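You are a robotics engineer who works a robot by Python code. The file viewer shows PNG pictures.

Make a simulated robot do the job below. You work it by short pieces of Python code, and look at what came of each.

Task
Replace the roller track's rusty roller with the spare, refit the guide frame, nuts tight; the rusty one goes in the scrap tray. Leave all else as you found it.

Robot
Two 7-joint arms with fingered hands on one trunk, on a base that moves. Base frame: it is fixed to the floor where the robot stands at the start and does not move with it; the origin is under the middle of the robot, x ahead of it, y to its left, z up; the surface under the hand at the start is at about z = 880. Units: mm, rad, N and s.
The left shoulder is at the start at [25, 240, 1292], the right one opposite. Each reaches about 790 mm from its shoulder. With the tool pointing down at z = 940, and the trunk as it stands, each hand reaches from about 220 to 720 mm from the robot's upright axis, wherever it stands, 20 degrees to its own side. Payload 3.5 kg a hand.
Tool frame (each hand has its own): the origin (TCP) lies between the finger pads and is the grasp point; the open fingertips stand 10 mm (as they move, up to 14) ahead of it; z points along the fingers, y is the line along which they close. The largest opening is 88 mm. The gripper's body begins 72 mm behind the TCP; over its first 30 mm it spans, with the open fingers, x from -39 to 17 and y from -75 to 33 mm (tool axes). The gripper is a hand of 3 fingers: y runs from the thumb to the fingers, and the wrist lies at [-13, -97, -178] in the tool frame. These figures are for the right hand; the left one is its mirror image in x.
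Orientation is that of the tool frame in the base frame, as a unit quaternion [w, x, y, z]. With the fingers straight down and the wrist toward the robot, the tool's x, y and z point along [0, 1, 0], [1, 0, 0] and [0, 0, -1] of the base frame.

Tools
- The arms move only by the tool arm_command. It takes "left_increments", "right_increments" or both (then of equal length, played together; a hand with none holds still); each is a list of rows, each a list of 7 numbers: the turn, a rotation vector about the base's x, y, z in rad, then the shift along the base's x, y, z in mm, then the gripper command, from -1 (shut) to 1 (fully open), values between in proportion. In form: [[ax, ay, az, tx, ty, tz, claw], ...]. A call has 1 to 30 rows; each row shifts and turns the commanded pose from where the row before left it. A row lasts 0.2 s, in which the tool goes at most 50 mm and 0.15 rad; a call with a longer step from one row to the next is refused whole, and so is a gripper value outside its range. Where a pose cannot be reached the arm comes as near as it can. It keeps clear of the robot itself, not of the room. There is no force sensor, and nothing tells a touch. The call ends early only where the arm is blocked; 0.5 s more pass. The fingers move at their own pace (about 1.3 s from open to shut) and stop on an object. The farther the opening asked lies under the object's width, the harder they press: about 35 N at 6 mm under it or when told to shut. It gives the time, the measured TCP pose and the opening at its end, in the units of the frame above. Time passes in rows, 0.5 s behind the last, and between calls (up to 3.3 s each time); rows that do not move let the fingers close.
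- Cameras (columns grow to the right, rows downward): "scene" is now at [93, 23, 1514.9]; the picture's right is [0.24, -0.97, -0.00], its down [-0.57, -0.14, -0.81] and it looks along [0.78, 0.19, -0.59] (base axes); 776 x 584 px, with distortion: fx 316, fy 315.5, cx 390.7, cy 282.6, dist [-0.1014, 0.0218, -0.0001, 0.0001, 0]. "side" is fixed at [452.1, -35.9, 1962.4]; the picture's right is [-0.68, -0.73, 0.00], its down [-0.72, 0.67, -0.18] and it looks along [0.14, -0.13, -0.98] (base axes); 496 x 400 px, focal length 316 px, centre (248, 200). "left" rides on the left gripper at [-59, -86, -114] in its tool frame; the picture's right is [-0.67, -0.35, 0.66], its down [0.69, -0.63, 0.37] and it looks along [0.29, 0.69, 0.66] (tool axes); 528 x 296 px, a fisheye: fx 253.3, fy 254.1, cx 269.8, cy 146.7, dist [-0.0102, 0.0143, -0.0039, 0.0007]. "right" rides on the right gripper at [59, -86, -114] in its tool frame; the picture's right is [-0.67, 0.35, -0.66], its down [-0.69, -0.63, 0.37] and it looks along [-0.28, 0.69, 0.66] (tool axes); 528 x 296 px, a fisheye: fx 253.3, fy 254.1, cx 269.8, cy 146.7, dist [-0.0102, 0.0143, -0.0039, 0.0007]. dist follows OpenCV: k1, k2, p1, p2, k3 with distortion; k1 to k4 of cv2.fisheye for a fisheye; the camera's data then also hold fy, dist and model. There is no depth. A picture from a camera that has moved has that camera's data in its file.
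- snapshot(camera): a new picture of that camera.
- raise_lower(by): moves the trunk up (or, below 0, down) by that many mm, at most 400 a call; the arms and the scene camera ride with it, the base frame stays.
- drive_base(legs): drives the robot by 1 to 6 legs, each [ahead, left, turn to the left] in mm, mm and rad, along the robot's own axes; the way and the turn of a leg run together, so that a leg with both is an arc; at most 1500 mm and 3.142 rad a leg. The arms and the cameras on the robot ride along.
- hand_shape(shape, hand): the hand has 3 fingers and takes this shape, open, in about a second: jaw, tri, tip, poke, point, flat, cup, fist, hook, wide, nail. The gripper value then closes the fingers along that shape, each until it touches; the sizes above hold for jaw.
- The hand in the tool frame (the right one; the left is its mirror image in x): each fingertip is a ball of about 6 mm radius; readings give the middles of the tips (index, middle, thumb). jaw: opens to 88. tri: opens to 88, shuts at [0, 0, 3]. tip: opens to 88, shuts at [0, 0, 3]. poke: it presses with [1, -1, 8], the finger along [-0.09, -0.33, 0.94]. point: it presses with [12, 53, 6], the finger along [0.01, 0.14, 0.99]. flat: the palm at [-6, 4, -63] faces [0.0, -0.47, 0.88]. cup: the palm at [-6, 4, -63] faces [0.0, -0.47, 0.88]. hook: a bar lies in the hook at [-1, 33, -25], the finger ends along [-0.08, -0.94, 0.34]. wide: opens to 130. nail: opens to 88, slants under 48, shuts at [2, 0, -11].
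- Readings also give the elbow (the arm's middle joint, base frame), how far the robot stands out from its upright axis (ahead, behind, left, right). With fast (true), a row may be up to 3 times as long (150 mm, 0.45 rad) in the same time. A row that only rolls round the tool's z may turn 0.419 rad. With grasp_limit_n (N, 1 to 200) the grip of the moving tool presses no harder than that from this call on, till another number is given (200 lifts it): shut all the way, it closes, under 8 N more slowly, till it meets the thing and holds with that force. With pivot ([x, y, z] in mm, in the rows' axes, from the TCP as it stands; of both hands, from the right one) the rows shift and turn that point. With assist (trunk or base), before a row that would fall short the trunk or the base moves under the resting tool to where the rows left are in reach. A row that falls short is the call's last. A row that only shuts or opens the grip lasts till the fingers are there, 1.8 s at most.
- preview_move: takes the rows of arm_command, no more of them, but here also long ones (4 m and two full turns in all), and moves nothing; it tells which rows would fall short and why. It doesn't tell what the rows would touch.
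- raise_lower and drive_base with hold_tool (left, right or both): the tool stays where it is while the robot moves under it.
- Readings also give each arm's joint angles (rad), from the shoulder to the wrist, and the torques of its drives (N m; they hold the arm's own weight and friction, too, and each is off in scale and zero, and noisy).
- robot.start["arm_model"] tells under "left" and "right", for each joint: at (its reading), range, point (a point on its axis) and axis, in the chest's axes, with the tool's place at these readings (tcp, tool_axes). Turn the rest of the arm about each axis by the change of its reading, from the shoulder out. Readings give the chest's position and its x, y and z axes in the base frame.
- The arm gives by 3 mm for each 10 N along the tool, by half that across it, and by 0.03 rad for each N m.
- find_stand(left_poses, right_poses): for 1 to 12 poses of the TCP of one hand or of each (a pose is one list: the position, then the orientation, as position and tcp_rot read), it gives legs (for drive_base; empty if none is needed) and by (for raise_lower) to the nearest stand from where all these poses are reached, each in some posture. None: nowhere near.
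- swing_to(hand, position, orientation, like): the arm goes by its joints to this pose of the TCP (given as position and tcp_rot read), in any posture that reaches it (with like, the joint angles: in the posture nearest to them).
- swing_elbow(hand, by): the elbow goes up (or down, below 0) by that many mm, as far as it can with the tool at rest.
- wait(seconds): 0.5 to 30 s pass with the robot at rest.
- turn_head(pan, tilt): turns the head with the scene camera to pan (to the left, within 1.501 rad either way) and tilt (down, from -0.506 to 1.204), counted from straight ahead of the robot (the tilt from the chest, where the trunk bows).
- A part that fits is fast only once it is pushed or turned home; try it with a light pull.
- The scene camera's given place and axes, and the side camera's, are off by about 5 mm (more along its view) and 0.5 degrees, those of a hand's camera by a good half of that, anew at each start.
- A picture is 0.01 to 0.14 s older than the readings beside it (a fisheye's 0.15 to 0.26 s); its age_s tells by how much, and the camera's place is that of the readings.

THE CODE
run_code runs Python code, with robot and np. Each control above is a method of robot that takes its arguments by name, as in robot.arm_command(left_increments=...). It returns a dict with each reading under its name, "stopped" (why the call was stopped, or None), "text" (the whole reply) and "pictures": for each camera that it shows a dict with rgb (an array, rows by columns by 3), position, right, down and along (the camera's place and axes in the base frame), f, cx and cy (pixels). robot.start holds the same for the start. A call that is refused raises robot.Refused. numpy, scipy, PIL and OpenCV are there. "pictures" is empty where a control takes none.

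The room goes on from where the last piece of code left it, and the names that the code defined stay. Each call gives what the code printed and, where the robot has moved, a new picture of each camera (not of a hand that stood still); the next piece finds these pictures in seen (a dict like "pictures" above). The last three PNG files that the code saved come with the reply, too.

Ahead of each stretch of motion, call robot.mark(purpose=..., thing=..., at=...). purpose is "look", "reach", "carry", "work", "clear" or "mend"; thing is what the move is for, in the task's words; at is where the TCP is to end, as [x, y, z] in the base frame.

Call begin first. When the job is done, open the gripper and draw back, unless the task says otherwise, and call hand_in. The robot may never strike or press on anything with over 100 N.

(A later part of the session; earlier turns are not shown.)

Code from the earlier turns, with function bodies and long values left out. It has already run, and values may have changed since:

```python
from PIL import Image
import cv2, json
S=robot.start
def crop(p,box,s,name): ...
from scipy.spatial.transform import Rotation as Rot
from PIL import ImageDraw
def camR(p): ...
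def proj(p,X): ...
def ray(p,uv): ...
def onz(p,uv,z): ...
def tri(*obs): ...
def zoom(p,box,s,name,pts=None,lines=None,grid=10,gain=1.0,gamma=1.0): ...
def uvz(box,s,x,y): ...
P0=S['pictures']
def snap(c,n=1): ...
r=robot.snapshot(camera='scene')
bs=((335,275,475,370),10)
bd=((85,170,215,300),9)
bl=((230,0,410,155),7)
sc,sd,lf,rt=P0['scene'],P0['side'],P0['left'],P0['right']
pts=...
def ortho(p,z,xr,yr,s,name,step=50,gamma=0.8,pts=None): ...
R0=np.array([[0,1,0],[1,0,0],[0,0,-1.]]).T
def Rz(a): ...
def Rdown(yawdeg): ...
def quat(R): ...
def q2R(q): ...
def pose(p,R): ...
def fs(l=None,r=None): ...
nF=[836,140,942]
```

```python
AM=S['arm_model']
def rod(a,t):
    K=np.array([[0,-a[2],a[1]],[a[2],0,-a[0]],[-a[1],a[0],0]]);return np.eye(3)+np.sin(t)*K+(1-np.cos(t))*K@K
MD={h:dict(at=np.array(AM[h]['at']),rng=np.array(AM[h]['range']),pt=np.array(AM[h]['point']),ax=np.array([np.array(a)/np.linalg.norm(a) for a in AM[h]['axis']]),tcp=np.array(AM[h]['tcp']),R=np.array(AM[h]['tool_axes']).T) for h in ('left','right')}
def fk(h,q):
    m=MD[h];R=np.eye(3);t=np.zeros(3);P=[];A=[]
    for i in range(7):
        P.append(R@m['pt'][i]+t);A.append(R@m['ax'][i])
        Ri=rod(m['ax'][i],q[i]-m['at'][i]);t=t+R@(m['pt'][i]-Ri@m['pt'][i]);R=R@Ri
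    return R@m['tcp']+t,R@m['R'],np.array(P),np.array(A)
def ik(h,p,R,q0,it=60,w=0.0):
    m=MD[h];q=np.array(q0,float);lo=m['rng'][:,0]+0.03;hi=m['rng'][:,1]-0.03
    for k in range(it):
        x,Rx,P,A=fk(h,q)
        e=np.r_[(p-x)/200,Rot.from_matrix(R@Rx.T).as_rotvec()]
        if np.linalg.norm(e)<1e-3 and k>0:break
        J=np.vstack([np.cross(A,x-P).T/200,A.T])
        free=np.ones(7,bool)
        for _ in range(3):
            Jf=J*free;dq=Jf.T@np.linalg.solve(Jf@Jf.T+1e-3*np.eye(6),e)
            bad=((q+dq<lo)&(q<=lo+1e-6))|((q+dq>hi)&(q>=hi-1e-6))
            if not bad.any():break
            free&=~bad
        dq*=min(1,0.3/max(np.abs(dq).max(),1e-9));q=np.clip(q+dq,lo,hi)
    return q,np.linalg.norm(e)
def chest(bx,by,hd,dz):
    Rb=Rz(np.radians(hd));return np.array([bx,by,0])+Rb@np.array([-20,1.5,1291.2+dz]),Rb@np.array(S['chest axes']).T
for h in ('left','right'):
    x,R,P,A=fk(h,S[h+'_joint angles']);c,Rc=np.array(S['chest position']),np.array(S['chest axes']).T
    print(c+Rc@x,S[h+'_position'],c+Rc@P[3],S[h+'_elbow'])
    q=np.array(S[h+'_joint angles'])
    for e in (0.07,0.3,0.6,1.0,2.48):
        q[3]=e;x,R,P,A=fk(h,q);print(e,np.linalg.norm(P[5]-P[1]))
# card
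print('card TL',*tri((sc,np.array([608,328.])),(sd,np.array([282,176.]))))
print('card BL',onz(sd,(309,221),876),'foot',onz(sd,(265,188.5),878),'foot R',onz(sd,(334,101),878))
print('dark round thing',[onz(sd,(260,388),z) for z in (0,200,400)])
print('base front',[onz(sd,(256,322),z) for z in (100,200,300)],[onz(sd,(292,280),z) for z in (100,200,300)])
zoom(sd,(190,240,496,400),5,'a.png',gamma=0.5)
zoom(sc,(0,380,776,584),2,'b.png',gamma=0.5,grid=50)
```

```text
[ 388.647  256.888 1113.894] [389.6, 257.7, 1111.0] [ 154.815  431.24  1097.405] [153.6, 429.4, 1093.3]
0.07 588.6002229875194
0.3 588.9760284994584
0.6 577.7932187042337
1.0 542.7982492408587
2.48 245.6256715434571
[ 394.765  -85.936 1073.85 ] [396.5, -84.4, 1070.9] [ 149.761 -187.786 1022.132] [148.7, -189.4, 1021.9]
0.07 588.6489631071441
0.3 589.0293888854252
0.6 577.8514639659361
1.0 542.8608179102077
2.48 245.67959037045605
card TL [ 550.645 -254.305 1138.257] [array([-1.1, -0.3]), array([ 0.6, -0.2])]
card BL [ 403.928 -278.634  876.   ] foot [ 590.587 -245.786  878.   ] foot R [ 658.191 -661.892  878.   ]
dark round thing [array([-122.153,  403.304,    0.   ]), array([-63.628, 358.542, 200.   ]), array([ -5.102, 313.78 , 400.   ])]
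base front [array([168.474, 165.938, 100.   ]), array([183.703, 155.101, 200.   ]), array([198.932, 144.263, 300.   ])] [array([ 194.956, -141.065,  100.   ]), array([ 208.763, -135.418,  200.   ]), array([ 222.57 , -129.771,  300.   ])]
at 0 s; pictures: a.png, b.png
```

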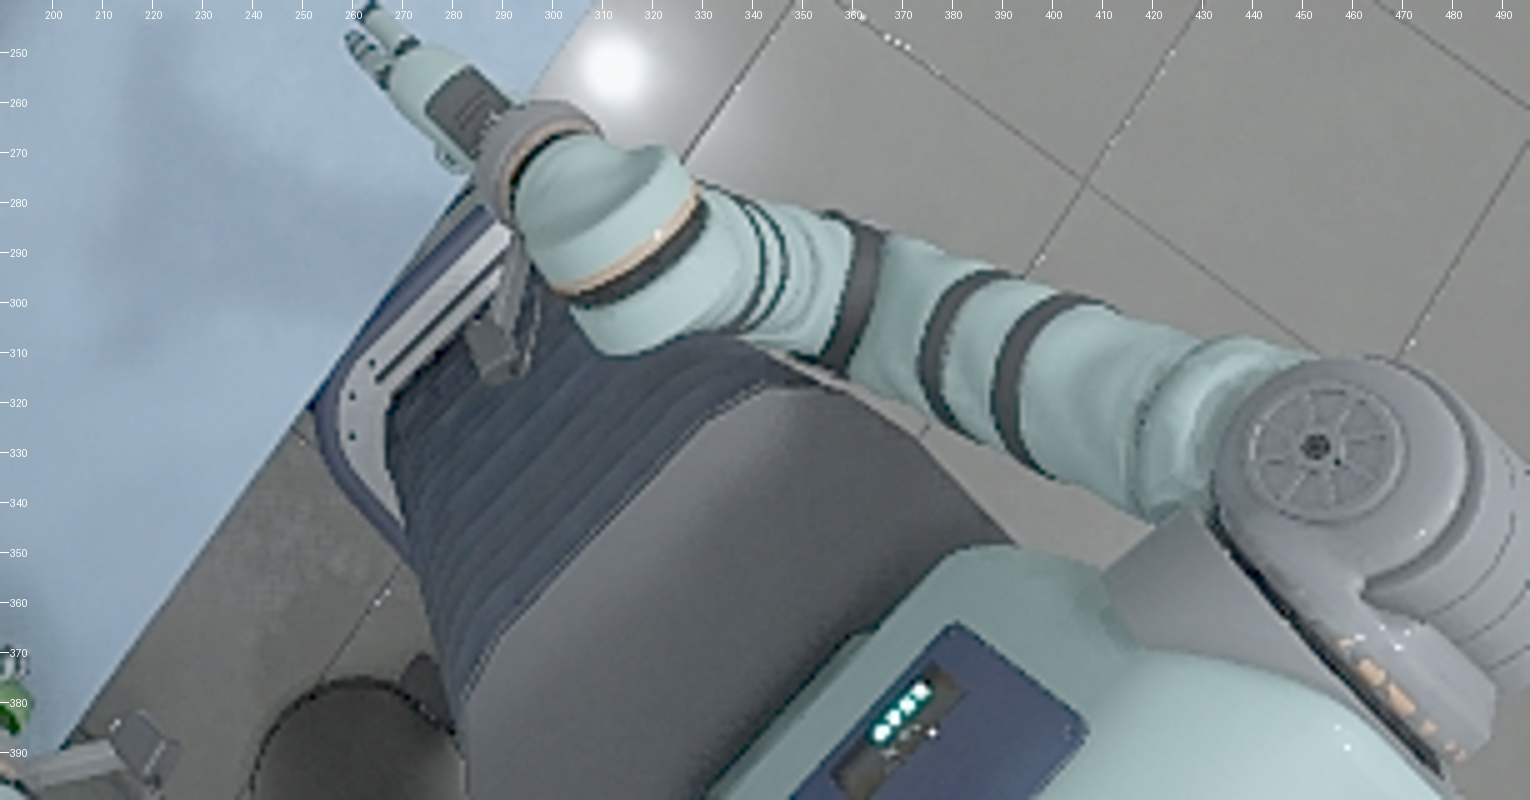

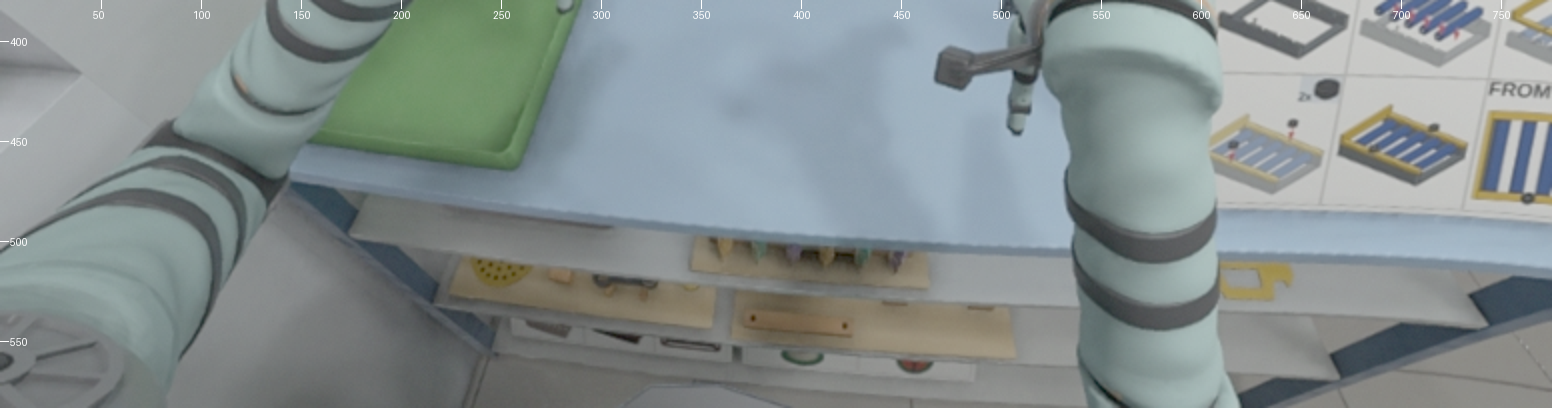

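```python
print('left leg foot',onz(sc,(245,556),0),' right leg?',onz(sc,(610,584),0))
for z in (0,200,300,400,500): print(z,'bin top edge',onz(sd,(261,375.5),z),onz(sd,(240,398),z),onz(sd,(282,393),z),'pedal',onz(sd,(274,371),20))
for z in (200,300,400): print(z,[onz(sd,u,z)[:2] for u in ((287,279),(270,295),(258,310),(252.5,325),(256,336),(270,351))])
PH=14.3
def targets(h):
    T=[]
    ys=(-65,-30,0,40,80) if h=='right' else (-80,-40,0,30,65)
    for y in ys: T.append(('nF%d'%y,np.array([836,140,942.]),Rdown(PH+y)))
    for y in ys: T.append(('nN%d'%y,np.array([627,145,942.]),Rdown(PH+y)))
    for sg in (-90,90):
        T+= [('fr%d'%sg,np.array([695,283,937.]),Rdown(PH+sg)),('park%d'%sg,np.array([450,215,892.]),Rdown(PH+sg)),('ru%d'%sg,np.array([745,90,915.]),Rdown(PH+sg)),('sp%d'%sg,np.array([785,-190,905.]),Rdown(PH+sg)),('tr%d'%sg,np.array([820,-355,905.]),Rdown(PH+sg))]
    return T
def wristdist(h,stand,p,R):
    c,Rc=chest(*stand);sh=c+Rc@MD[h]['pt'][1]
    w=p+R@np.array([-13 if h=='right' else 13,-97,-178.]);return np.linalg.norm(w-sh),sh
for h,stand in (('left',(90,-20,-80,-150)),('left',(100,-80,-80,-150)),('left',(90,-20,-60,-150)),('right',(70,50,100,-150)),('right',(90,-20,100,-150))):
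    print(h,stand,wristdist(h,stand,np.zeros(3),R0)[1],{n:int(wristdist(h,stand,p,R)[0]) for n,p,R in targets(h)})
T=dict((n,pose(p,R)) for n,p,R in targets('left'))
print(fs(l=[T[k] for k in ('nF-80','nF0','nF65','nN-80','nN0','nN65','fr-90','ru-90','sp-90')]))
print(fs(l=[T[k] for k in ('nF-80','nF0','nF30','nN-80','nN0','fr-90','ru-90','sp-90','tr-90')]))
print(fs(l=[T[k] for k in ('nF-80','nF0','nF30','nN-80','nN0','fr-90','ru-90')]))
print(fs(l=[T[k] for k in ('ru-90','sp-90','tr-90')]))
T=dict((n,pose(p,R)) for n,p,R in targets('right'))
print(fs(r=[T[k] for k in ('nF-65','nF0','nF80','nN-65','nN0','nN80','fr90','ru-90','sp-90','tr-90')]))
print(fs(r=[T[k] for k in ('nF-30','nF0','nF80','nN-65','nN0','nN80','fr90','ru-90','sp-90')]))
```

```text
left leg foot [227.146 645.052   0.   ]  right leg? [ 457.896 -713.64     0.   ]
0 bin top edge [-78.33  354.257  -0.   ] [-82.989 521.695   0.   ] [-225.853  329.601    0.   ] pedal [-105.957  280.006   20.   ]
200 bin top edge [-24.271 314.493 200.   ] [-28.455 464.867 200.   ] [-156.759  292.351  200.   ] pedal [-105.957  280.006   20.   ]
300 bin top edge [  2.759 294.612 300.   ] [ -1.188 436.454 300.   ] [-122.212  273.725  300.   ] pedal [-105.957  280.006   20.   ]
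400 bin top edge [ 29.788 274.73  400.   ] [ 26.079 408.04  400.   ] [-87.664 255.1   400.   ] pedal [-105.957  280.006   20.   ]
500 bin top edge [ 56.818 254.849 500.   ] [ 53.346 379.626 500.   ] [-53.117 236.475 500.   ] pedal [-105.957  280.006   20.   ]
200 [array([ 230.956, -119.22 ]), array([233.064,   5.93 ]), array([220.748, 105.851]), array([185.292, 178.934]), array([132.771, 202.753]), array([ 29.496, 199.53 ])]
300 [array([ 243.504, -114.492]), array([245.493,   3.557]), array([233.875,  97.808]), array([200.431, 166.744]), array([150.89 , 189.212]), array([ 53.475, 186.172])]
400 [array([ 256.052, -109.764]), array([257.921,   1.183]), array([247.002,  89.765]), array([215.57 , 154.555]), array([169.009, 175.671]), array([ 77.454, 172.813])]
left (90, -20, -80, -150) [ 330.963   -3.869 1142.736] {'nF-80': 533, 'nF-40': 467, 'nF0': 429, 'nF30': 435, 'nF65': 477, 'nN-80': 362, 'nN-40': 295, 'nN0': 242, 'nN30': 236, 'nN65': 272, 'fr-90': 522, 'park-90': 341, 'ru-90': 448, 'sp-90': 455, 'tr-90': 544, 'fr90': 421, 'park90': 192, 'ru90': 428, 'sp90': 548, 'tr90': 674}
left (100, -80, -80, -150) [ 340.963  -63.869 1142.736] {'nF-80': 554, 'nF-40': 487, 'nF0': 442, 'nF30': 441, 'nF65': 477, 'nN-80': 398, 'nN-40': 333, 'nN0': 274, 'nN30': 257, 'nN65': 281, 'fr-90': 561, 'park-90': 395, 'ru-90': 468, 'sp-90': 437, 'tr-90': 509, 'fr90': 443, 'park90': 229, 'ru90': 422, 'sp90': 510, 'tr90': 628}
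left (90, -20, -60, -150) [ 310.914   77.572 1142.736] {'nF-80': 521, 'nF-40': 458, 'nF0': 431, 'nF30': 447, 'nF65': 495, 'nN-80': 330, 'nN-40': 264, 'nN0': 227, 'nN30': 238, 'nN65': 287, 'fr-90': 480, 'park-90': 276, 'ru-90': 439, 'sp-90': 496, 'tr-90': 603, 'fr90': 410, 'park90': 171, 'ru90': 456, 'sp90': 610, 'tr90': 745}
right (70, 50, 100, -150) [ 301.568  117.075 1142.718] {'nF-65': 472, 'nF-30': 439, 'nF0': 444, 'nF40': 493, 'nF80': 559, 'nN-65': 271, 'nN-30': 233, 'nN0': 235, 'nN40': 286, 'nN80': 352, 'fr-90': 440, 'park-90': 231, 'ru-90': 414, 'sp-90': 500, 'tr-90': 617, 'fr90': 437, 'park90': 198, 'ru90': 496, 'sp90': 657, 'tr90': 792}
right (90, -20, 100, -150) [ 321.568   47.075 1142.718] {'nF-65': 471, 'nF-30': 431, 'nF0': 427, 'nF40': 468, 'nF80': 535, 'nN-65': 287, 'nN-30': 237, 'nN0': 224, 'nN40': 260, 'nN80': 326, 'fr-90': 470, 'park-90': 284, 'ru-90': 412, 'sp-90': 455, 'tr-90': 560, 'fr90': 435, 'park90': 196, 'ru90': 465, 'sp90': 600, 'tr90': 729}
legs: None
by: None
legs: None
by: None
legs: None
by: None
legs: [[75.0, -75.0, 0.0], [0.0, 0.0, -1.571]]
by: -100.0
legs: [[75.0, -75.0, 0.0], [0.0, 0.0, 1.571]]
by: -200.0
legs: [[75.0, -75.0, 0.0], [0.0, 0.0, 1.571]]
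by: -100.0
at 0 s; pictures: scene, side
```

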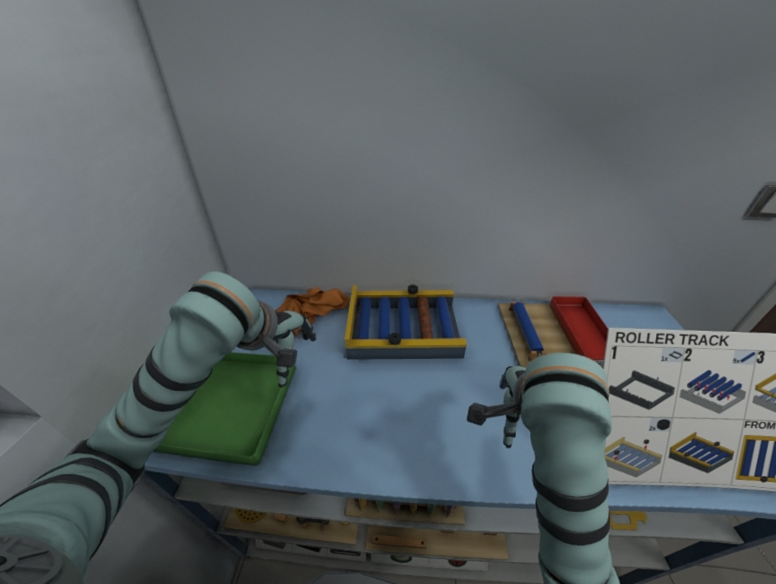

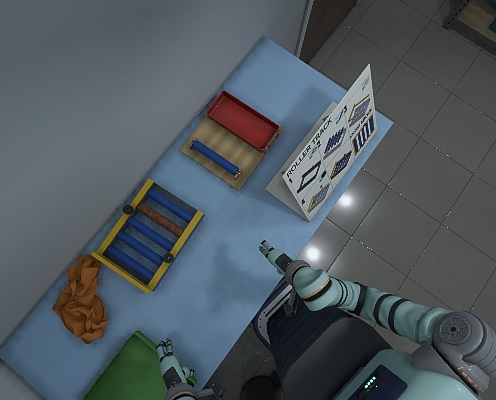

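```python
rng=np.random.default_rng(0)
cTL=np.array([551,-254,1140.]);cBL=np.array([404,-279,876.]);ce=np.array([0.16,-0.987,0]);
cardpts=np.array([cBL+(cTL-cBL)*a+ce*b for a in np.linspace(0,1,14) for b in np.linspace(0,420,22)])
def segd(a,b,P):
    d=b-a;t=np.clip((P-a)@d/(d@d),0,1);return np.linalg.norm(P-a-t[:,None]*d,axis=1).min()
def armpts(h,q,c,Rc):
    x,R,P,A=fk(h,q);return P@Rc.T+c,c+Rc@x
def cardclear(P): return min(segd(P[1],P[3],cardpts),segd(P[3],P[5],cardpts))
def sols(h,stand,p,R,n=24):
    c,Rc=chest(*stand);out=[];m=MD[h]
    for i in range(n):
        q0=rng.uniform(m['rng'][:,0]*0.8,m['rng'][:,1]*0.8)
        q0[5]=-abs(q0[5])
        q,e=ik(h,Rc.T@(p-c),Rc.T@R,q0)
        if e<3e-3:
            P,_=armpts(h,q,c,Rc);out.append((q,P[3],cardclear(P)))
    return out
import time;t0=time.time()
for h,stand,names in (('right',(75,-60,90,-130),('nF-65','nF0','nF80','nN-65','nN0','nN80','fr90','fr-90','park90','park-90','ru-90','sp-90','tr-90')),):
    T={n:(p,R) for n,p,R in targets(h)}
    for n in names:
        o=sols(h,stand,*T[n],n=30)
        o=[a for a in o if a[0][5]<0]
        o.sort(key=lambda a:a[1][2])
        print(n,len(o))
        for a in o[::max(1,len(o)//4)]: print('    ',a[0].round(2),a[1].round(),int(a[2]))
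print(time.time()-t0)
```

```text
nF-65 11
     [ 0.47  0.78  1.07  1.24  0.2  -2.4   1.97] [533.  91. 995.] 298
     [ 0.7   0.69  1.32  1.24 -0.37 -2.07  1.6 ] [ 507.  145. 1010.] 316
     [ 0.81  0.67  1.44  1.24 -0.61 -1.91  1.47] [ 496.  168. 1026.] 320
     [ 0.87  0.66  1.51  1.25 -0.75 -1.82  1.4 ] [ 491.  180. 1037.] 322
     [ 0.98  0.66  1.62  1.24 -0.95 -1.68  1.32] [ 485.  197. 1057.] 324
     [ 1.35  0.75  2.02  1.24 -1.67 -1.19  1.2 ] [ 480.  227. 1149.] 329
nF0 24
     [ 0.19  0.7   1.21  1.58  0.69 -2.02  0.78] [528.  17. 954.] 263
     [-0.06  0.81  1.05  1.57  0.92 -1.96  1.02] [551. -49. 973.] 216
     [-0.32  0.97  0.89  1.56  1.11 -1.79  1.21] [ 575. -104. 1018.] 169
     [ 0.23  2.16 -1.24  1.58  1.56 -0.44  1.54] [ 580.  -38. 1307.] 253
nF80 20
     [ 0.2   1.02  1.4   0.95  1.54 -2.36 -0.38] [ 585.    5. 1032.] 250
     [ 0.41  1.01  1.6   0.95  1.27 -2.52 -0.44] [ 580.   47. 1041.] 276
     [-0.43  1.27  0.79  0.92  2.21 -1.62 -0.58] [ 606.  -97. 1099.] 167
     [-0.77  1.53  0.42  0.9   2.8  -1.25 -0.9 ] [ 613.  -99. 1175.] 166
nN-65 22
     [ 0.57  0.14  1.04  2.09  0.02 -2.82  2.  ] [365. 137. 918.] 317
     [ 0.75  0.05  1.21  2.09 -0.5  -2.33  1.54] [331. 177. 945.] 320
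     [ 1.   -0.01  1.46  2.1  -0.89 -1.9   1.25] [297. 222. 996.] 324
     [-0.48  1.57  0.31  2.03  2.41 -2.68 -2.41] [ 617.  -65. 1169.] 194
     [-0.05  2.09 -0.49  2.06  2.16 -1.77 -2.93] [ 583.  -12. 1298.] 263
nN0 20
     [ 0.19  0.22  1.03  2.39  0.95 -2.75  1.34] [402.  26. 879.] 285
     [ 0.57  0.05  1.31  2.4   0.35 -2.36  0.59] [341. 130. 910.] 317
     [ 1.1   0.02  1.74  2.4  -0.16 -1.83 -0.18] [ 300.  236. 1017.] 326
     [-1.11  1.36  0.81  2.33  1.33 -1.73  2.28] [ 595. -165. 1183.] 107
nN80 16
     [-0.06  0.49  1.22  2.08  2.2  -2.75  0.57] [482. -56. 909.] 217
     [ 1.35  0.6   2.04  2.07  0.28 -2.83 -1.15] [ 440.  248. 1132.] 318
     [ 1.66  0.77  2.16  2.06 -0.49 -2.14 -1.84] [ 458.  237. 1229.] 318
     [ 0.45  2.39 -1.52  2.09 -2.4  -0.4  -1.98] [ 544.  -82. 1354.] 255
fr90 19
     [ 0.39  0.67  1.07  1.46  1.68 -2.54  0.03] [515.  76. 965.] 294
     [-0.14  1.13  0.57  1.43  1.94 -1.61 -0.18] [ 595.  -51. 1046.] 209
     [-0.27  1.28  0.46  1.42  2.05 -1.37 -0.27] [ 608.  -66. 1089.] 194
     [ 1.37  0.64  2.01  1.46 -0.09 -2.27 -1.24] [ 450.  244. 1143.] 329
     [-0.63  2.08 -0.23  1.4  -2.83 -0.7  -1.31] [ 588.    5. 1279.] 263
fr-90 15
     [ 0.94  0.47  1.12  1.1  -0.03 -2.83  2.84] [ 434.  215. 1032.] 323
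     [ 0.95  0.47  1.13  1.1  -0.07 -2.8   2.81] [ 433.  216. 1033.] 323
     [ 1.05  0.43  1.31  1.1  -0.52 -2.49  2.52] [ 416.  233. 1051.] 325
     [ 1.23  0.41  1.61  1.1  -1.07 -2.14  2.3 ] [ 398.  255. 1091.] 327
     [ 0.79  1.39 -0.83  1.09  2.55 -2.81 -2.34] [ 588.   97. 1148.] 304
park90 21
     [ 0.06  0.02  0.82  2.45  1.85 -2.79  0.58] [342. -11. 862.] 272
     [-0.32  0.53  0.51  2.43  1.54 -1.9   0.45] [ 478. -120.  918.] 158
     [-0.72  1.32  0.35  2.4   1.25 -0.94  0.62] [ 602. -133. 1122.] 130
     [ 1.8   0.25  2.49  2.44 -0.24 -1.98 -2.04] [ 297.  278. 1222.] 333
     [ 2.86  1.71  2.54  2.37 -0.13 -0.39  1.99] [ 583.   -1. 1310.] 281
park-90 11
     [ 0.58  1.32 -0.74  2.01  2.83 -2.72 -1.4 ] [ 589.   81. 1107.] 294
     [ 0.67  1.37 -0.87  2.01  2.71 -2.54 -1.56] [ 591.   86. 1127.] 297
     [ 1.72 -0.34  2.22  2.02 -1.56 -1.57  2.13] [ 148.  232. 1149.] 333
     [ 1.08  1.47 -1.4   2.03  2.53 -2.13 -1.88] [ 585.  106. 1186.] 312
     [ 1.46  1.46 -1.87  2.02  2.47 -1.88 -2.07] [ 570.  124. 1229.] 324
     [ 1.94  1.25 -2.54  2.01  2.5  -1.46 -2.38] [ 519.  163. 1296.] 334
ru-90 14
     [ 0.51  0.5   1.25  1.58  0.17 -2.83  2.42] [470. 111. 948.] 310
     [ 0.6   0.47  1.33  1.59 -0.18 -2.56  2.14] [460. 135. 957.] 315
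     [ 0.77  0.44  1.49  1.59 -0.6  -2.22  1.84] [443. 174. 982.] 320
     [ 1.01  0.45  1.72  1.59 -1.05 -1.83  1.62] [ 430.  218. 1033.] 324
     [-0.47  1.38  0.4   1.53  2.37 -2.83 -2.44] [ 611.  -88. 1119.] 172
sp-90 17
     [-0.11  0.59  1.67  1.63  0.4  -2.49  1.9 ] [506. -82. 930.] 194
     [ 0.31  0.7   1.96  1.63 -0.38 -1.95  1.25] [526.  30. 956.] 250
     [-0.68  0.65  1.26  1.63  1.42 -2.75  2.78] [ 503. -222. 1000.] 51
     [ 0.74  0.94  2.23  1.61 -1.04 -1.34  0.82] [ 555.  111. 1049.] 257
     [ 2.71  1.7   1.71  1.53  2.49 -0.51  2.12] [ 586.  -17. 1305.] 231
tr-90 12
     [-0.39  0.75  1.98  1.16  0.23 -1.95  1.46] [ 532. -164.  987.] 116
     [-0.2   0.86  2.22  1.16 -0.16 -1.78  1.2 ] [ 555. -116.  992.] 157
     [ 0.03  1.07  2.54  1.14 -0.7  -1.47  0.88] [ 587.  -62. 1030.] 182
     [-0.56  1.81 -1.78  1.17 -2.62 -0.55  0.99] [ 610.  -81. 1220.] 164
5.365832567214966
at 0 s; pictures: none, as the robot has not moved
```

```python
sd0=snap('side',6); sc0=snap('scene',6); lf0=snap('left',6); rt0=snap('right',6)
robot.mark(purpose='look',thing='floor and wall left of the robot',at=S['right_position'])
r=robot.turn_head(pan=1.5,tilt=0.85)
print(r['text'])
```

```text
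time_s: 1.8
left_position: [390.0, 257.6, 1111.2]
left_tcp_rot: [0.0, 0.707, 0.707, -0.002]
left_finger_gap: 87.6
left_shape: jaw
left_fingertips: [[-5.1, 48.0, 2.1], [8.4, 49.0, 2.4], [-0.3, -49.6, 1.1]]
left_joint angles: [0.407, 0.738, -0.079, 2.391, 1.616, -2.454, 1.634]
left_joint torques: [6.23, 3.09, 4.39, 1.44, -0.14, 0.04, -0.11]
left_elbow: [156.2, 429.4, 1097.7]
right_position: [396.4, -84.4, 1071.1]
right_tcp_rot: [0.0, 0.708, 0.707, -0.003]
right_finger_gap: 87.6
right_shape: jaw
right_fingertips: [[4.7, 49.0, 2.3], [-9.0, 49.6, 2.3], [-0.1, -50.1, 0.8]]
right_joint angles: [0.4, -0.112, -0.353, 2.232, 0.848, -2.674, 1.429]
right_joint torques: [7.82, -3.0, 0.95, 2.82, -0.04, 0.14, -0.01]
right_elbow: [148.2, -188.1, 1020.7]
trunk travel left (down, up): [-365.0, 90.0]
robot x, y, heading: [-1.1, 0.1, -0.002]
stands out: [460.0, 230.0, 506.0, 304.0]
chest position: [-21.0, 1.7, 1291.2]
chest axes: [[0.9997, 0.0, -0.0244], [0.0, 1.0, -0.0011], [0.0244, 0.0011, 0.9997]]
head pan, tilt: [1.497, 0.85]
at 2 s; pictures: scene, side
```

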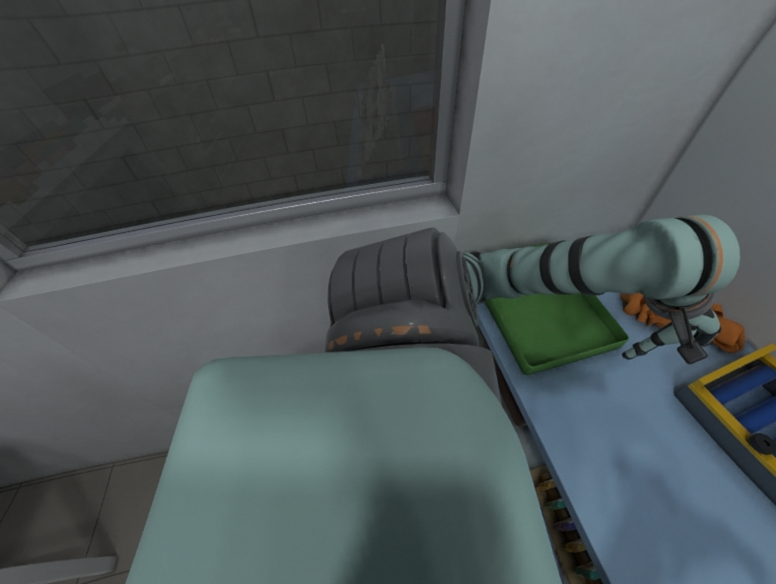

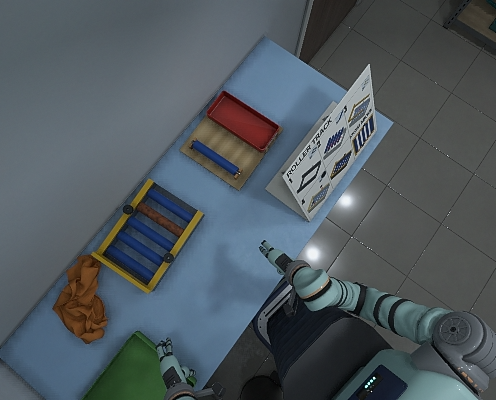

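```python
p=seen['scene'];print(p['position'])
for z in (0,80,400,800): print(z,onz(p,(116,563),z),onz(p,(0,575),z))
print('wall foot',onz(p,(165,453),0),onz(p,(0,487),0))
zoom(p,(0,400,260,584),4,'a.png',gamma=0.5,grid=50)
```

```text
[   9.8   81.9 1495.8]
0 [-1089.701    54.741     0.   ] [-1511.376    58.604     0.   ]
80 [-1030.897    56.194    80.   ] [-1430.019    59.85     80.   ]
400 [-795.678   62.004  400.   ] [-1104.59     64.834   400.   ]
800 [-501.654   69.267  800.   ] [-697.804   71.063  800.   ]
wall foot [-1036.949   449.366     0.   ] [-1757.101   340.907     0.   ]
at 2 s; pictures: a.png
```

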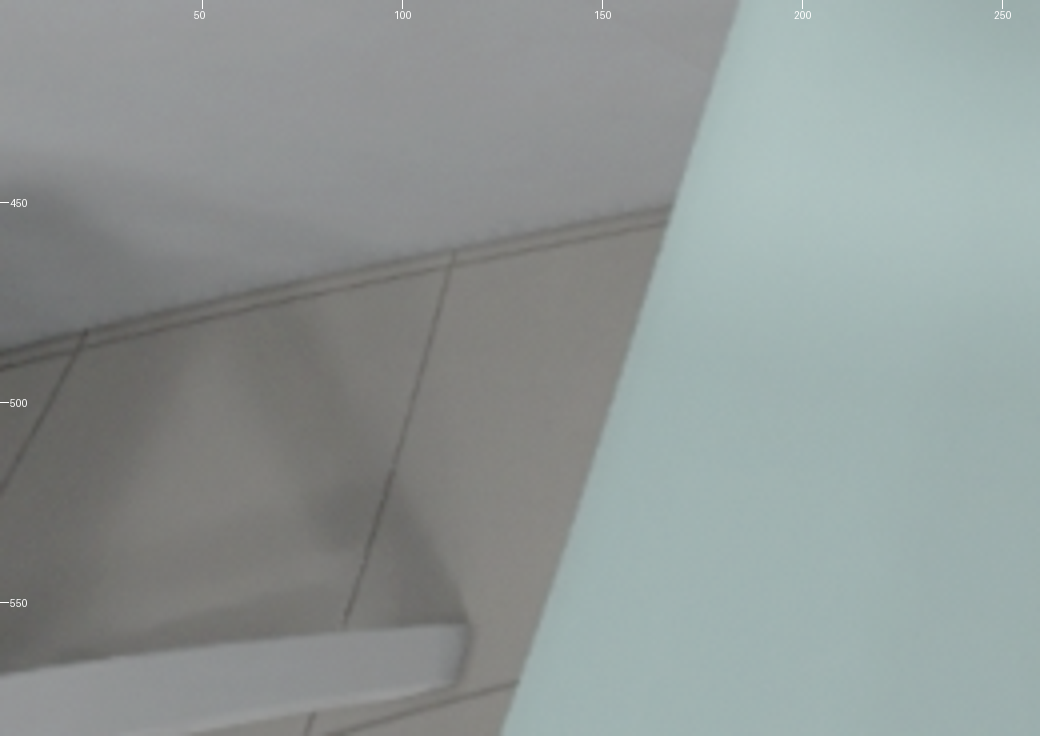

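```python
def brief(r,h='right'):
    print('t',r['time_s'],'stopped',r['stopped'],'pos',r[h+'_position'],'gap',r[h+'_finger_gap'])
    R=q2R(r[h+'_tcp_rot']);print(' yaw(rel)',round(np.degrees(np.arctan2(R[1,1],R[0,1]))-PH,2),'z axis',R[:,2],'elbow',r[h+'_elbow'])
    print(' q',r[h+'_joint angles'],'tau',r[h+'_joint torques'])
    print(' tips',r[h+'_fingertips'],'base',r['robot x, y, heading'],'chest',r['chest position'])
robot.mark(purpose='reach',thing='roller track',at=[159,321,1071])
r=robot.drive_base(legs=[[0,-118,1.571]])
print(r['text'])
r=robot.turn_head(pan=-1.2,tilt=0.6);last=r
brief(r)
```

```text
time_s: 8.7
left_position: [84.1, 408.4, 1110.7]
left_tcp_rot: [0.0, 0.348, 0.938, -0.002]
left_finger_gap: 87.6
left_shape: jaw
left_fingertips: [[-5.1, 48.0, 2.1], [8.4, 49.0, 2.4], [-0.3, -49.6, 1.1]]
left_joint angles: [0.405, 0.74, -0.079, 2.393, 1.618, -2.454, 1.635]
left_joint torques: [6.48, 2.97, 4.43, 1.45, -0.13, 0.05, -0.12]
left_elbow: [-197.9, 342.6, 1099.8]
right_position: [348.4, 188.0, 1071.6]
right_tcp_rot: [0.001, 0.349, 0.937, -0.002]
right_finger_gap: 87.7
right_shape: jaw
right_fingertips: [[4.7, 49.0, 2.3], [-9.0, 49.6, 2.3], [-0.1, -50.1, 0.8]]
right_joint angles: [0.4, -0.112, -0.353, 2.232, 0.848, -2.674, 1.429]
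right_joint torques: [7.91, -2.82, 0.87, 2.75, -0.06, 0.13, -0.01]
right_elbow: [267.2, -63.0, 1021.1]
trunk travel left (down, up): [-365.0, 90.0]
robot x, y, heading: [27.5, -59.9, 0.865]
stands out: [460.0, 262.0, 507.0, 304.0]
chest position: [11.0, -71.2, 1289.9]
chest axes: [[0.6519, 0.7579, -0.0244], [-0.7581, 0.6521, -0.001], [0.0151, 0.0192, 0.9997]]
head pan, tilt: [1.497, 0.85]
stopped in leg 1: the robot was blocked (the scanner: something stands in the base's way); the commanded pose is now the measured one
t 11.5 stopped None pos [348.4, 188.0, 1071.6] gap 87.7
 yaw(rel) 34.84 z axis [ 0.    -0.004 -1.   ] elbow [267.2, -63.0, 1021.1]
 q [0.4, -0.112, -0.353, 2.232, 0.848, -2.674, 1.429] tau [7.72, -2.78, 0.89, 2.78, -0.06, 0.11, 0.03]
 tips [[4.7, 49.0, 2.3], [-9.0, 49.6, 2.3], [-0.1, -50.1, 0.8]] base [27.5, -59.9, 0.865] chest [11.1, -71.2, 1289.9]
at 11 s; pictures: scene, right, left, side
```

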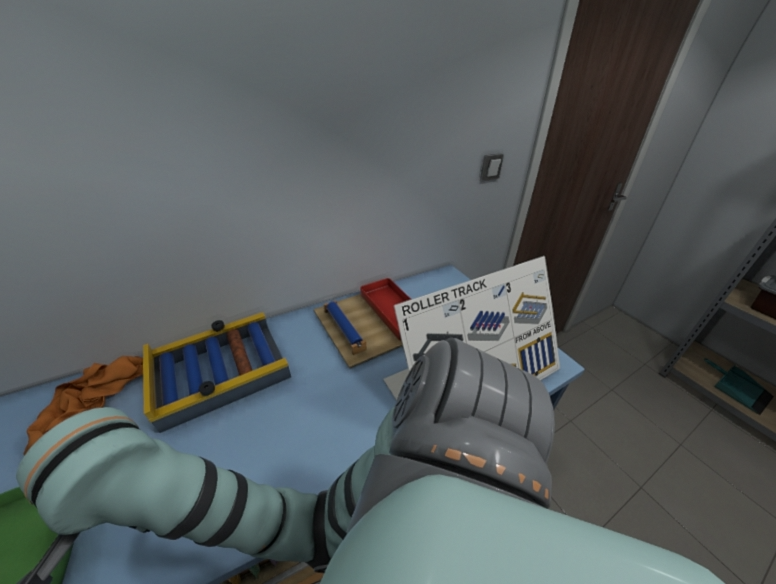

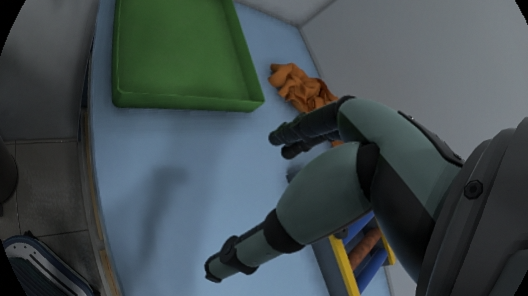

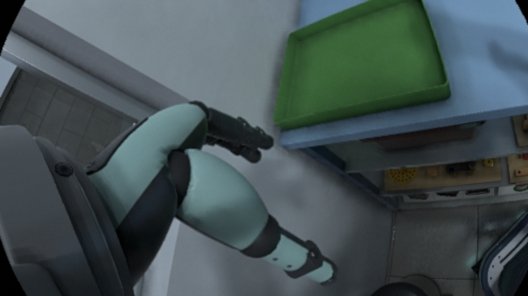

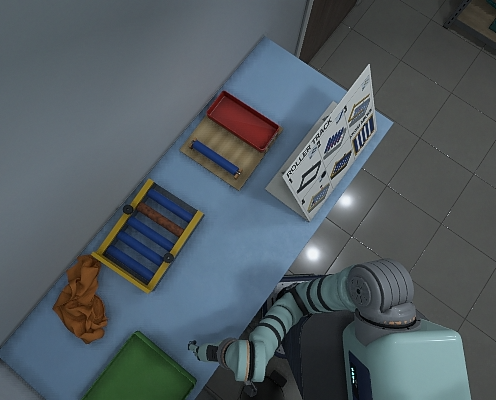

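```python
P1=dict(seen)
zoom(P1['right'],(0,100,200,296),5,'a.png',gamma=0.5,grid=20)
zoom(P1['left'],(340,130,528,296),5,'b.png',gamma=0.5,grid=20)
zoom(P1['side'],(200,250,380,400),6,'c.png',gamma=0.5,grid=20)
```

```text
at 11 s; pictures: a.png, b.png, c.png
```

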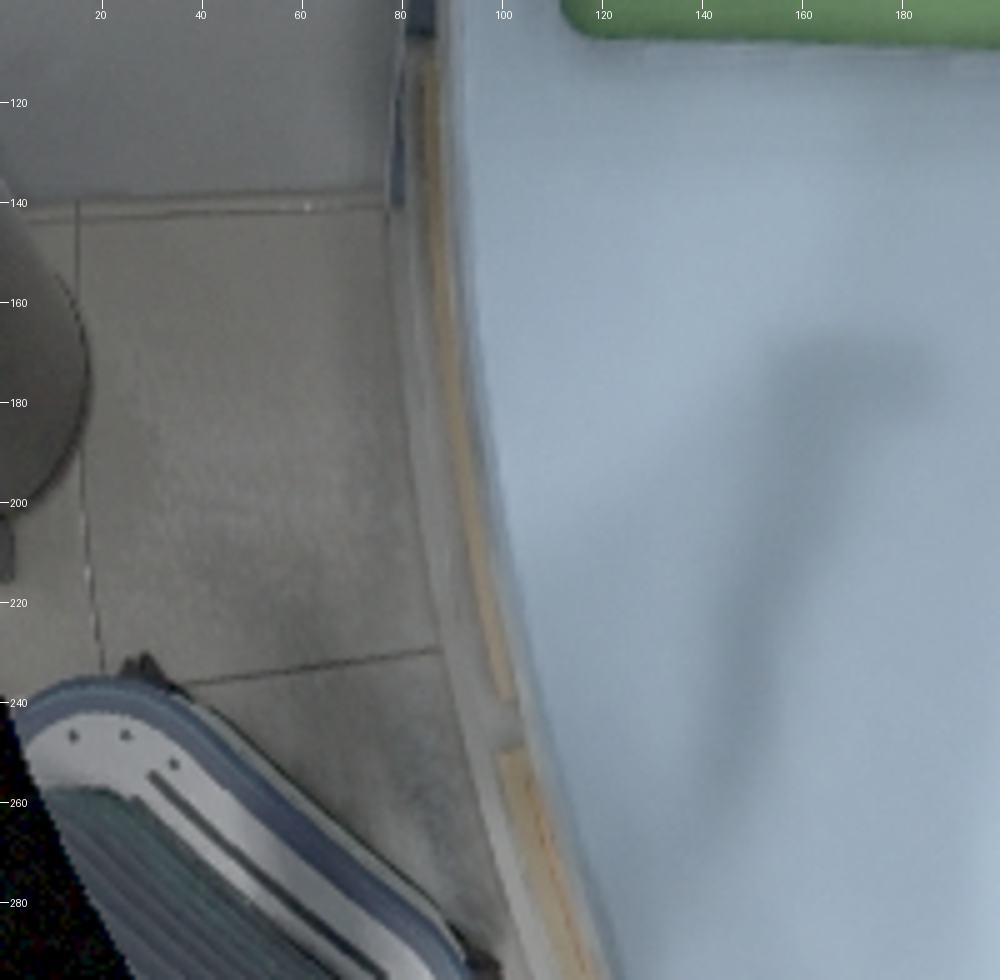

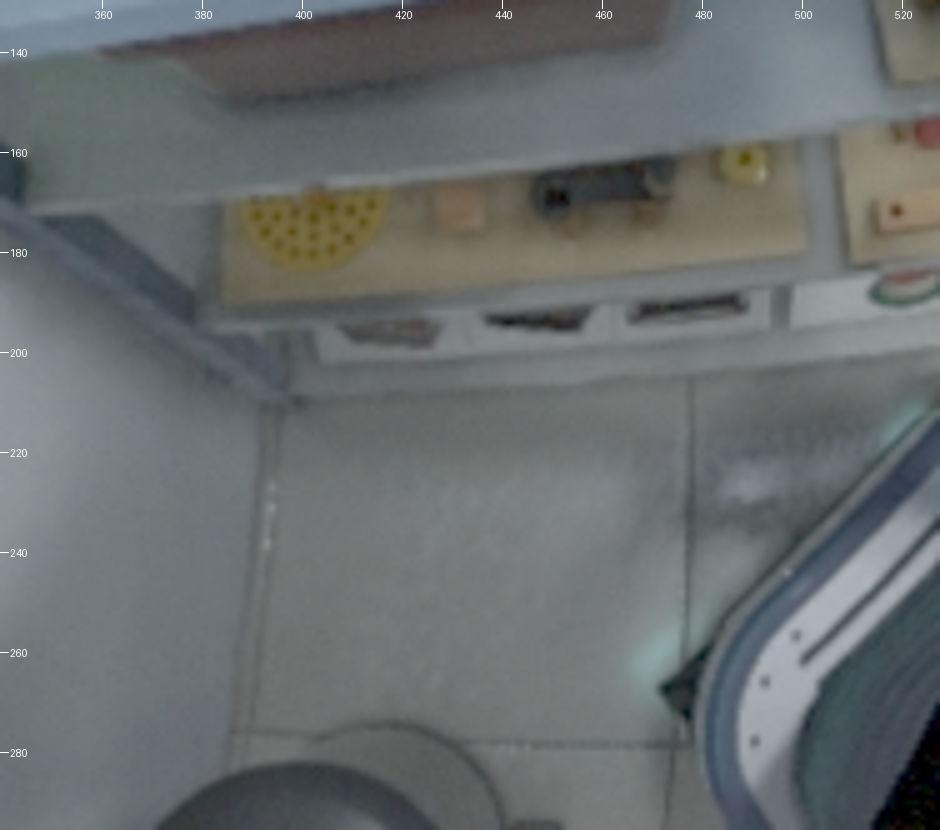

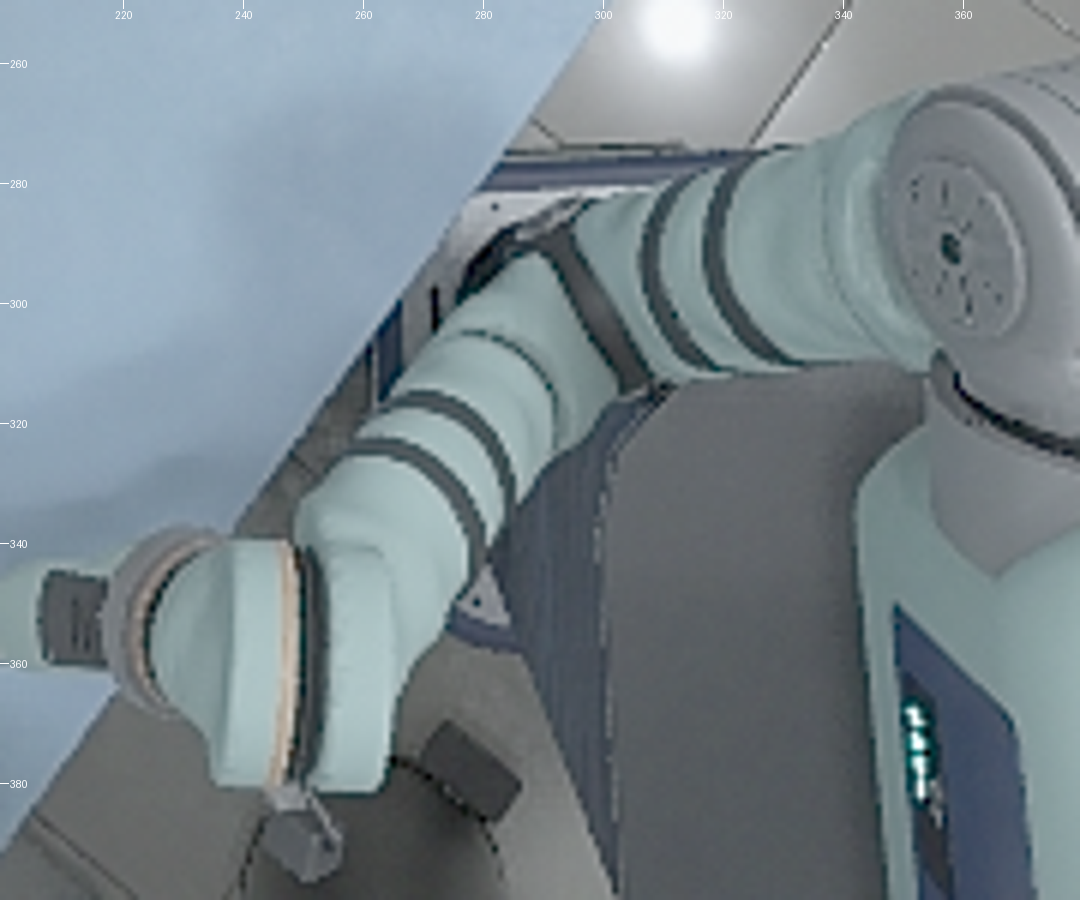

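```python
bx,by,hd=last['robot x, y, heading']
X,e=tri((P1['right'],uvz((0,100,200,296),5,146,652)),(P1['left'],uvz((340,130,528,296),5,660,690)))
print(X,e,Rz(-hd)@(X-[bx,by,0]))
X2,e=tri((P1['right'],uvz((0,100,200,296),5,125,736)),(P1['left'],uvz((340,130,528,296),5,765,682)))
print(X2,e,Rz(-hd)@(X2-[bx,by,0]))
n=np.array([np.cos(np.radians(9.8)),np.sin(np.radians(9.8)),0])
for z in (50,100,150):
    print(z,'shelf edge n.p',[round(n@onz(P1['right'],uvz((0,100,200,296),5,*u),z)) for u in ((400,400),(440,650),(530,960))],[round(n@onz(P1['left'],uvz((340,130,528,296),5,*u),z)) for u in ((400,395),(690,378),(900,355))], 'corner',round(n@onz(P1['right'],uvz((0,100,200,296),5,502,965),z)))
print('pedal',[onz(P1['side'],uvz((200,250,380,400),6,*u),30) for u in ((450,722),(522,785))])
print(fs(r=[T[k] for k in ('nF-65','nF0','nF80','nN-65','nN0','nN80','fr90','ru-90','sp-90','tr-90')]))
```

```text
[ 24.72  229.231 103.205] [array([-0.8,  1. ]), array([-0.7, -1. ])] [218.253 189.658 103.205]
[ 46.428 166.37  282.684] [array([-0.5,  0.7]), array([-0.5, -0.6])] [184.491 132.362 282.684]
50 shelf edge n.p [317, 316, 322] [319, 315, 315] corner 297
100 shelf edge n.p [315, 315, 319] [310, 307, 307] corner 296
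150 shelf edge n.p [313, 313, 317] [302, 299, 299] corner 295
pedal [array([-100.601,  272.098,   30.   ]), array([-185.889,  260.333,   30.   ])]
refused a pose must be a list of 7 entries
at 11 s; pictures: none, as the robot has not moved
```

```python
def leg(c0,h0,c1,h1):
    th=h1-h0;d=(Rz(-h0)@np.r_[np.array(c1)-np.array(c0),0])[:2]
    V=np.array([[np.sin(th),-(1-np.cos(th))],[1-np.cos(th),np.sin(th)]])/th
    a=np.linalg.solve(V,d)
    cl=[]
    for s in np.linspace(0.01,1,6):
        t=th*s;Vs=np.array([[np.sin(t),-(1-np.cos(t))],[1-np.cos(t),np.sin(t)]])/th
        c=np.r_[c0,0]+Rz(h0)@np.r_[Vs@a,0]
        cl.append(round(316-max(n@(c+Rz(h0+t)@np.array([x,-190,0])) for x in (218,-218))))
    print(cl);return [float(a[0]),float(a[1]),float(th)]
L1=leg((bx,by),hd,(8,-78),np.radians(68));L2=leg((8,-78),np.radians(68),(79,-75),np.radians(92))
robot.mark(purpose='reach',thing='roller track',at=[150,324,1071])
r=robot.drive_base(legs=[L1,L2]);last=r;brief(r);print(r['text'][-200:])
```

```text
[10, 15, 21, 28, 36, 45]
[45, 39, 35, 33, 32, 33]
t 14.3 stopped None pos [148.3, 326.9, 1071.6] gap 87.7
 yaw(rel) 77.53 z axis [ 0.004 -0.004 -1.   ] elbow [257.3, 84.4, 1024.4]
 q [0.4, -0.112, -0.353, 2.232, 0.848, -2.674, 1.429] tau [8.26, -2.26, 0.97, 2.48, -0.05, 0.19, 0.0]
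 tips [[4.7, 49.0, 2.3], [-9.0, 49.6, 2.3], [-0.1, -50.1, 0.8]] base [76.6, -73.0, 1.604] chest [76.1, -93.2, 1291.0]
s out: [459.0, 261.0, 507.0, 303.0]
chest position: [76.1, -93.2, 1291.0]
chest axes: [[-0.0317, 0.9992, -0.0242], [-0.9995, -0.0318, -0.0019], [-0.0027, 0.0241, 0.9997]]
head pan, tilt: [-1.199, 0.6]
at 14 s; pictures: scene, right, left, side
```

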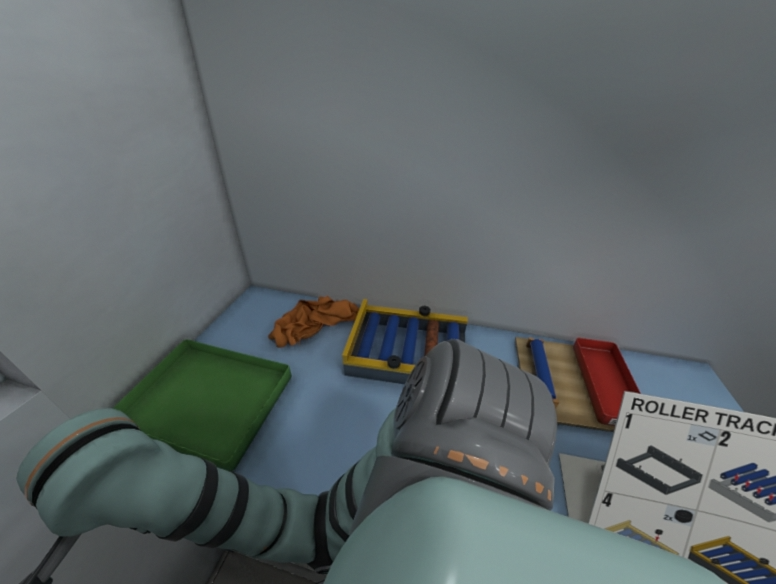

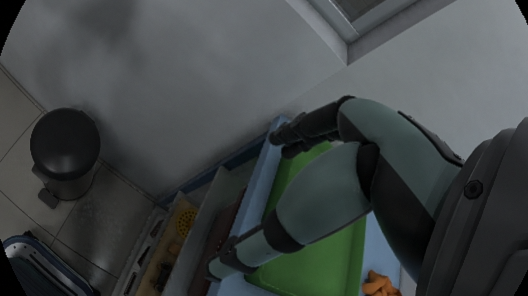

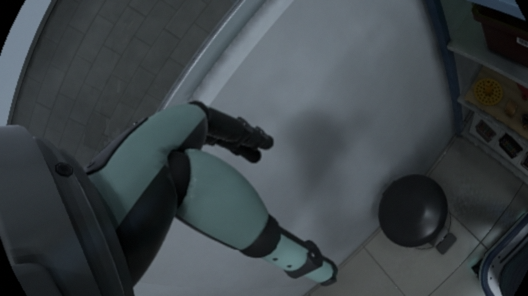

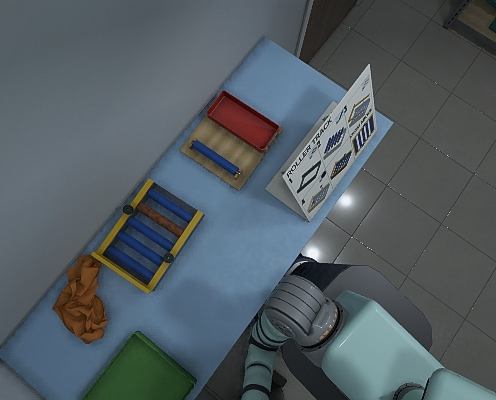

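```python
from scipy.spatial.transform import Slerp
P2=dict(seen)
CMD=dict(p=np.array(last['right_position'],float),R=q2R(last['right_tcp_rot']),g=1.0)
def Y(rel): return Rdown(PH+rel)
def G(mm): return float(np.clip(mm/44.-1,-1,1))
def rows_to(wps,start=None,v=40.,w=0.14):
    """wps: list of (p,R,g[,v[,w]])"""
    s=start or CMD;p,R,g=s['p'].copy(),s['R'].copy(),s['g'];rows=[]
    for wp in wps:
        p1=p if wp[0] is None else np.array(wp[0],float);R1=R if wp[1] is None else wp[1];g1=g if wp[2] is None else wp[2]
        vv=wp[3] if len(wp)>3 and wp[3] else v; ww=wp[4] if len(wp)>4 else w
        rv=Rot.from_matrix(R1@R.T).as_rotvec()
        k=max(1,int(np.ceil(np.linalg.norm(p1-p)/vv-1e-9)),int(np.ceil(np.linalg.norm(rv)/ww-1e-9)))
        for i in range(k): rows.append([float(x) for x in np.r_[rv/k,(p1-p)/k,g1]])
        p,R,g=p1,R1,g1
    return rows,dict(p=p,R=R,g=g)
def prev(wps,v=2000,w=1.0,start=None):
    rows,_=rows_to(wps,v=v,w=w)
    o=robot.preview_move(right_increments=rows);print(len(rows),'rows:',o['text']);return o
o=prev([((400,250,1060),Y(45),None),((600,160,1020),Y(0),None),((627,145,990),Y(-50),None),((627,145,943),None,None),(None,Y(0),None),(None,Y(75),None)])
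print(o.keys())
o=prev([((400,250,1060),Y(45),None),((600,160,1020),Y(0),None),((836,140,990),Y(-60),None),((836,140,943),None,None),(None,Y(0),None),(None,Y(70),None)])
o=prev([((695,283,1000),Y(90),None),((695,283,937),None,None),((695,283,970),None,None),((431,216,970),None,None),((431,216,892),None,None)])
o=prev([((400,250,1060),Y(45),None),((600,160,1020),Y(0),None),((745,90,1000),Y(-90),None),((745,90,915),None,None),((745,90,990),None,None),((820,-355,990),None,None),((820,-355,905),None,None),((785,-190,990),None,None),((785,-190,905),None,None)])
```

```text
7 rows: right hand would fall short: row 1, 2, 3 (row 1: joint 4, 6 at its end (1 is at the shoulder); short by 111.0 mm and 0.244 rad; another posture of the arm reaches the last pose; with assist the robot looks for a place from which the rows are in reach)
right fingertips at the last pose, as now bent (base frame): [[625.0, 193.0, 942.0], [640.0, 193.0, 941.0], [629.0, 94.0, 943.0]]
dict_keys(['stopped', 'text', 'right hand would fall short', 'right fingertips at the last pose, as now bent (base frame)', 'pictures'])
9 rows: right hand would fall short: row 1, 2, 3 (row 1: joint 4, 6 at its end (1 is at the shoulder); short by 111.0 mm and 0.244 rad; another posture of the arm reaches the last pose; with assist the robot looks for a place from which the rows are in reach)
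right fingertips at the last pose, as now bent (base frame): [[839.0, 188.0, 942.0], [853.0, 187.0, 941.0], [834.0, 89.0, 943.0]]
5 rows: every row is in reach
right fingertips at the last pose, as now bent (base frame): [[417.0, 261.0, 891.0], [430.0, 265.0, 890.0], [446.0, 166.0, 892.0]]
10 rows: right hand would fall short: row 1, 2, 3, 4 (row 1: joint 4, 6 at its end (1 is at the shoulder); short by 111.0 mm and 0.244 rad; another posture of the arm reaches the last pose; with assist the robot looks for a place from which the rows are in reach)
right fingertips at the last pose, as now bent (base frame): [[805.0, -238.0, 904.0], [791.0, -242.0, 903.0], [776.0, -143.0, 905.0]]
at 14 s; pictures: scene, side
```

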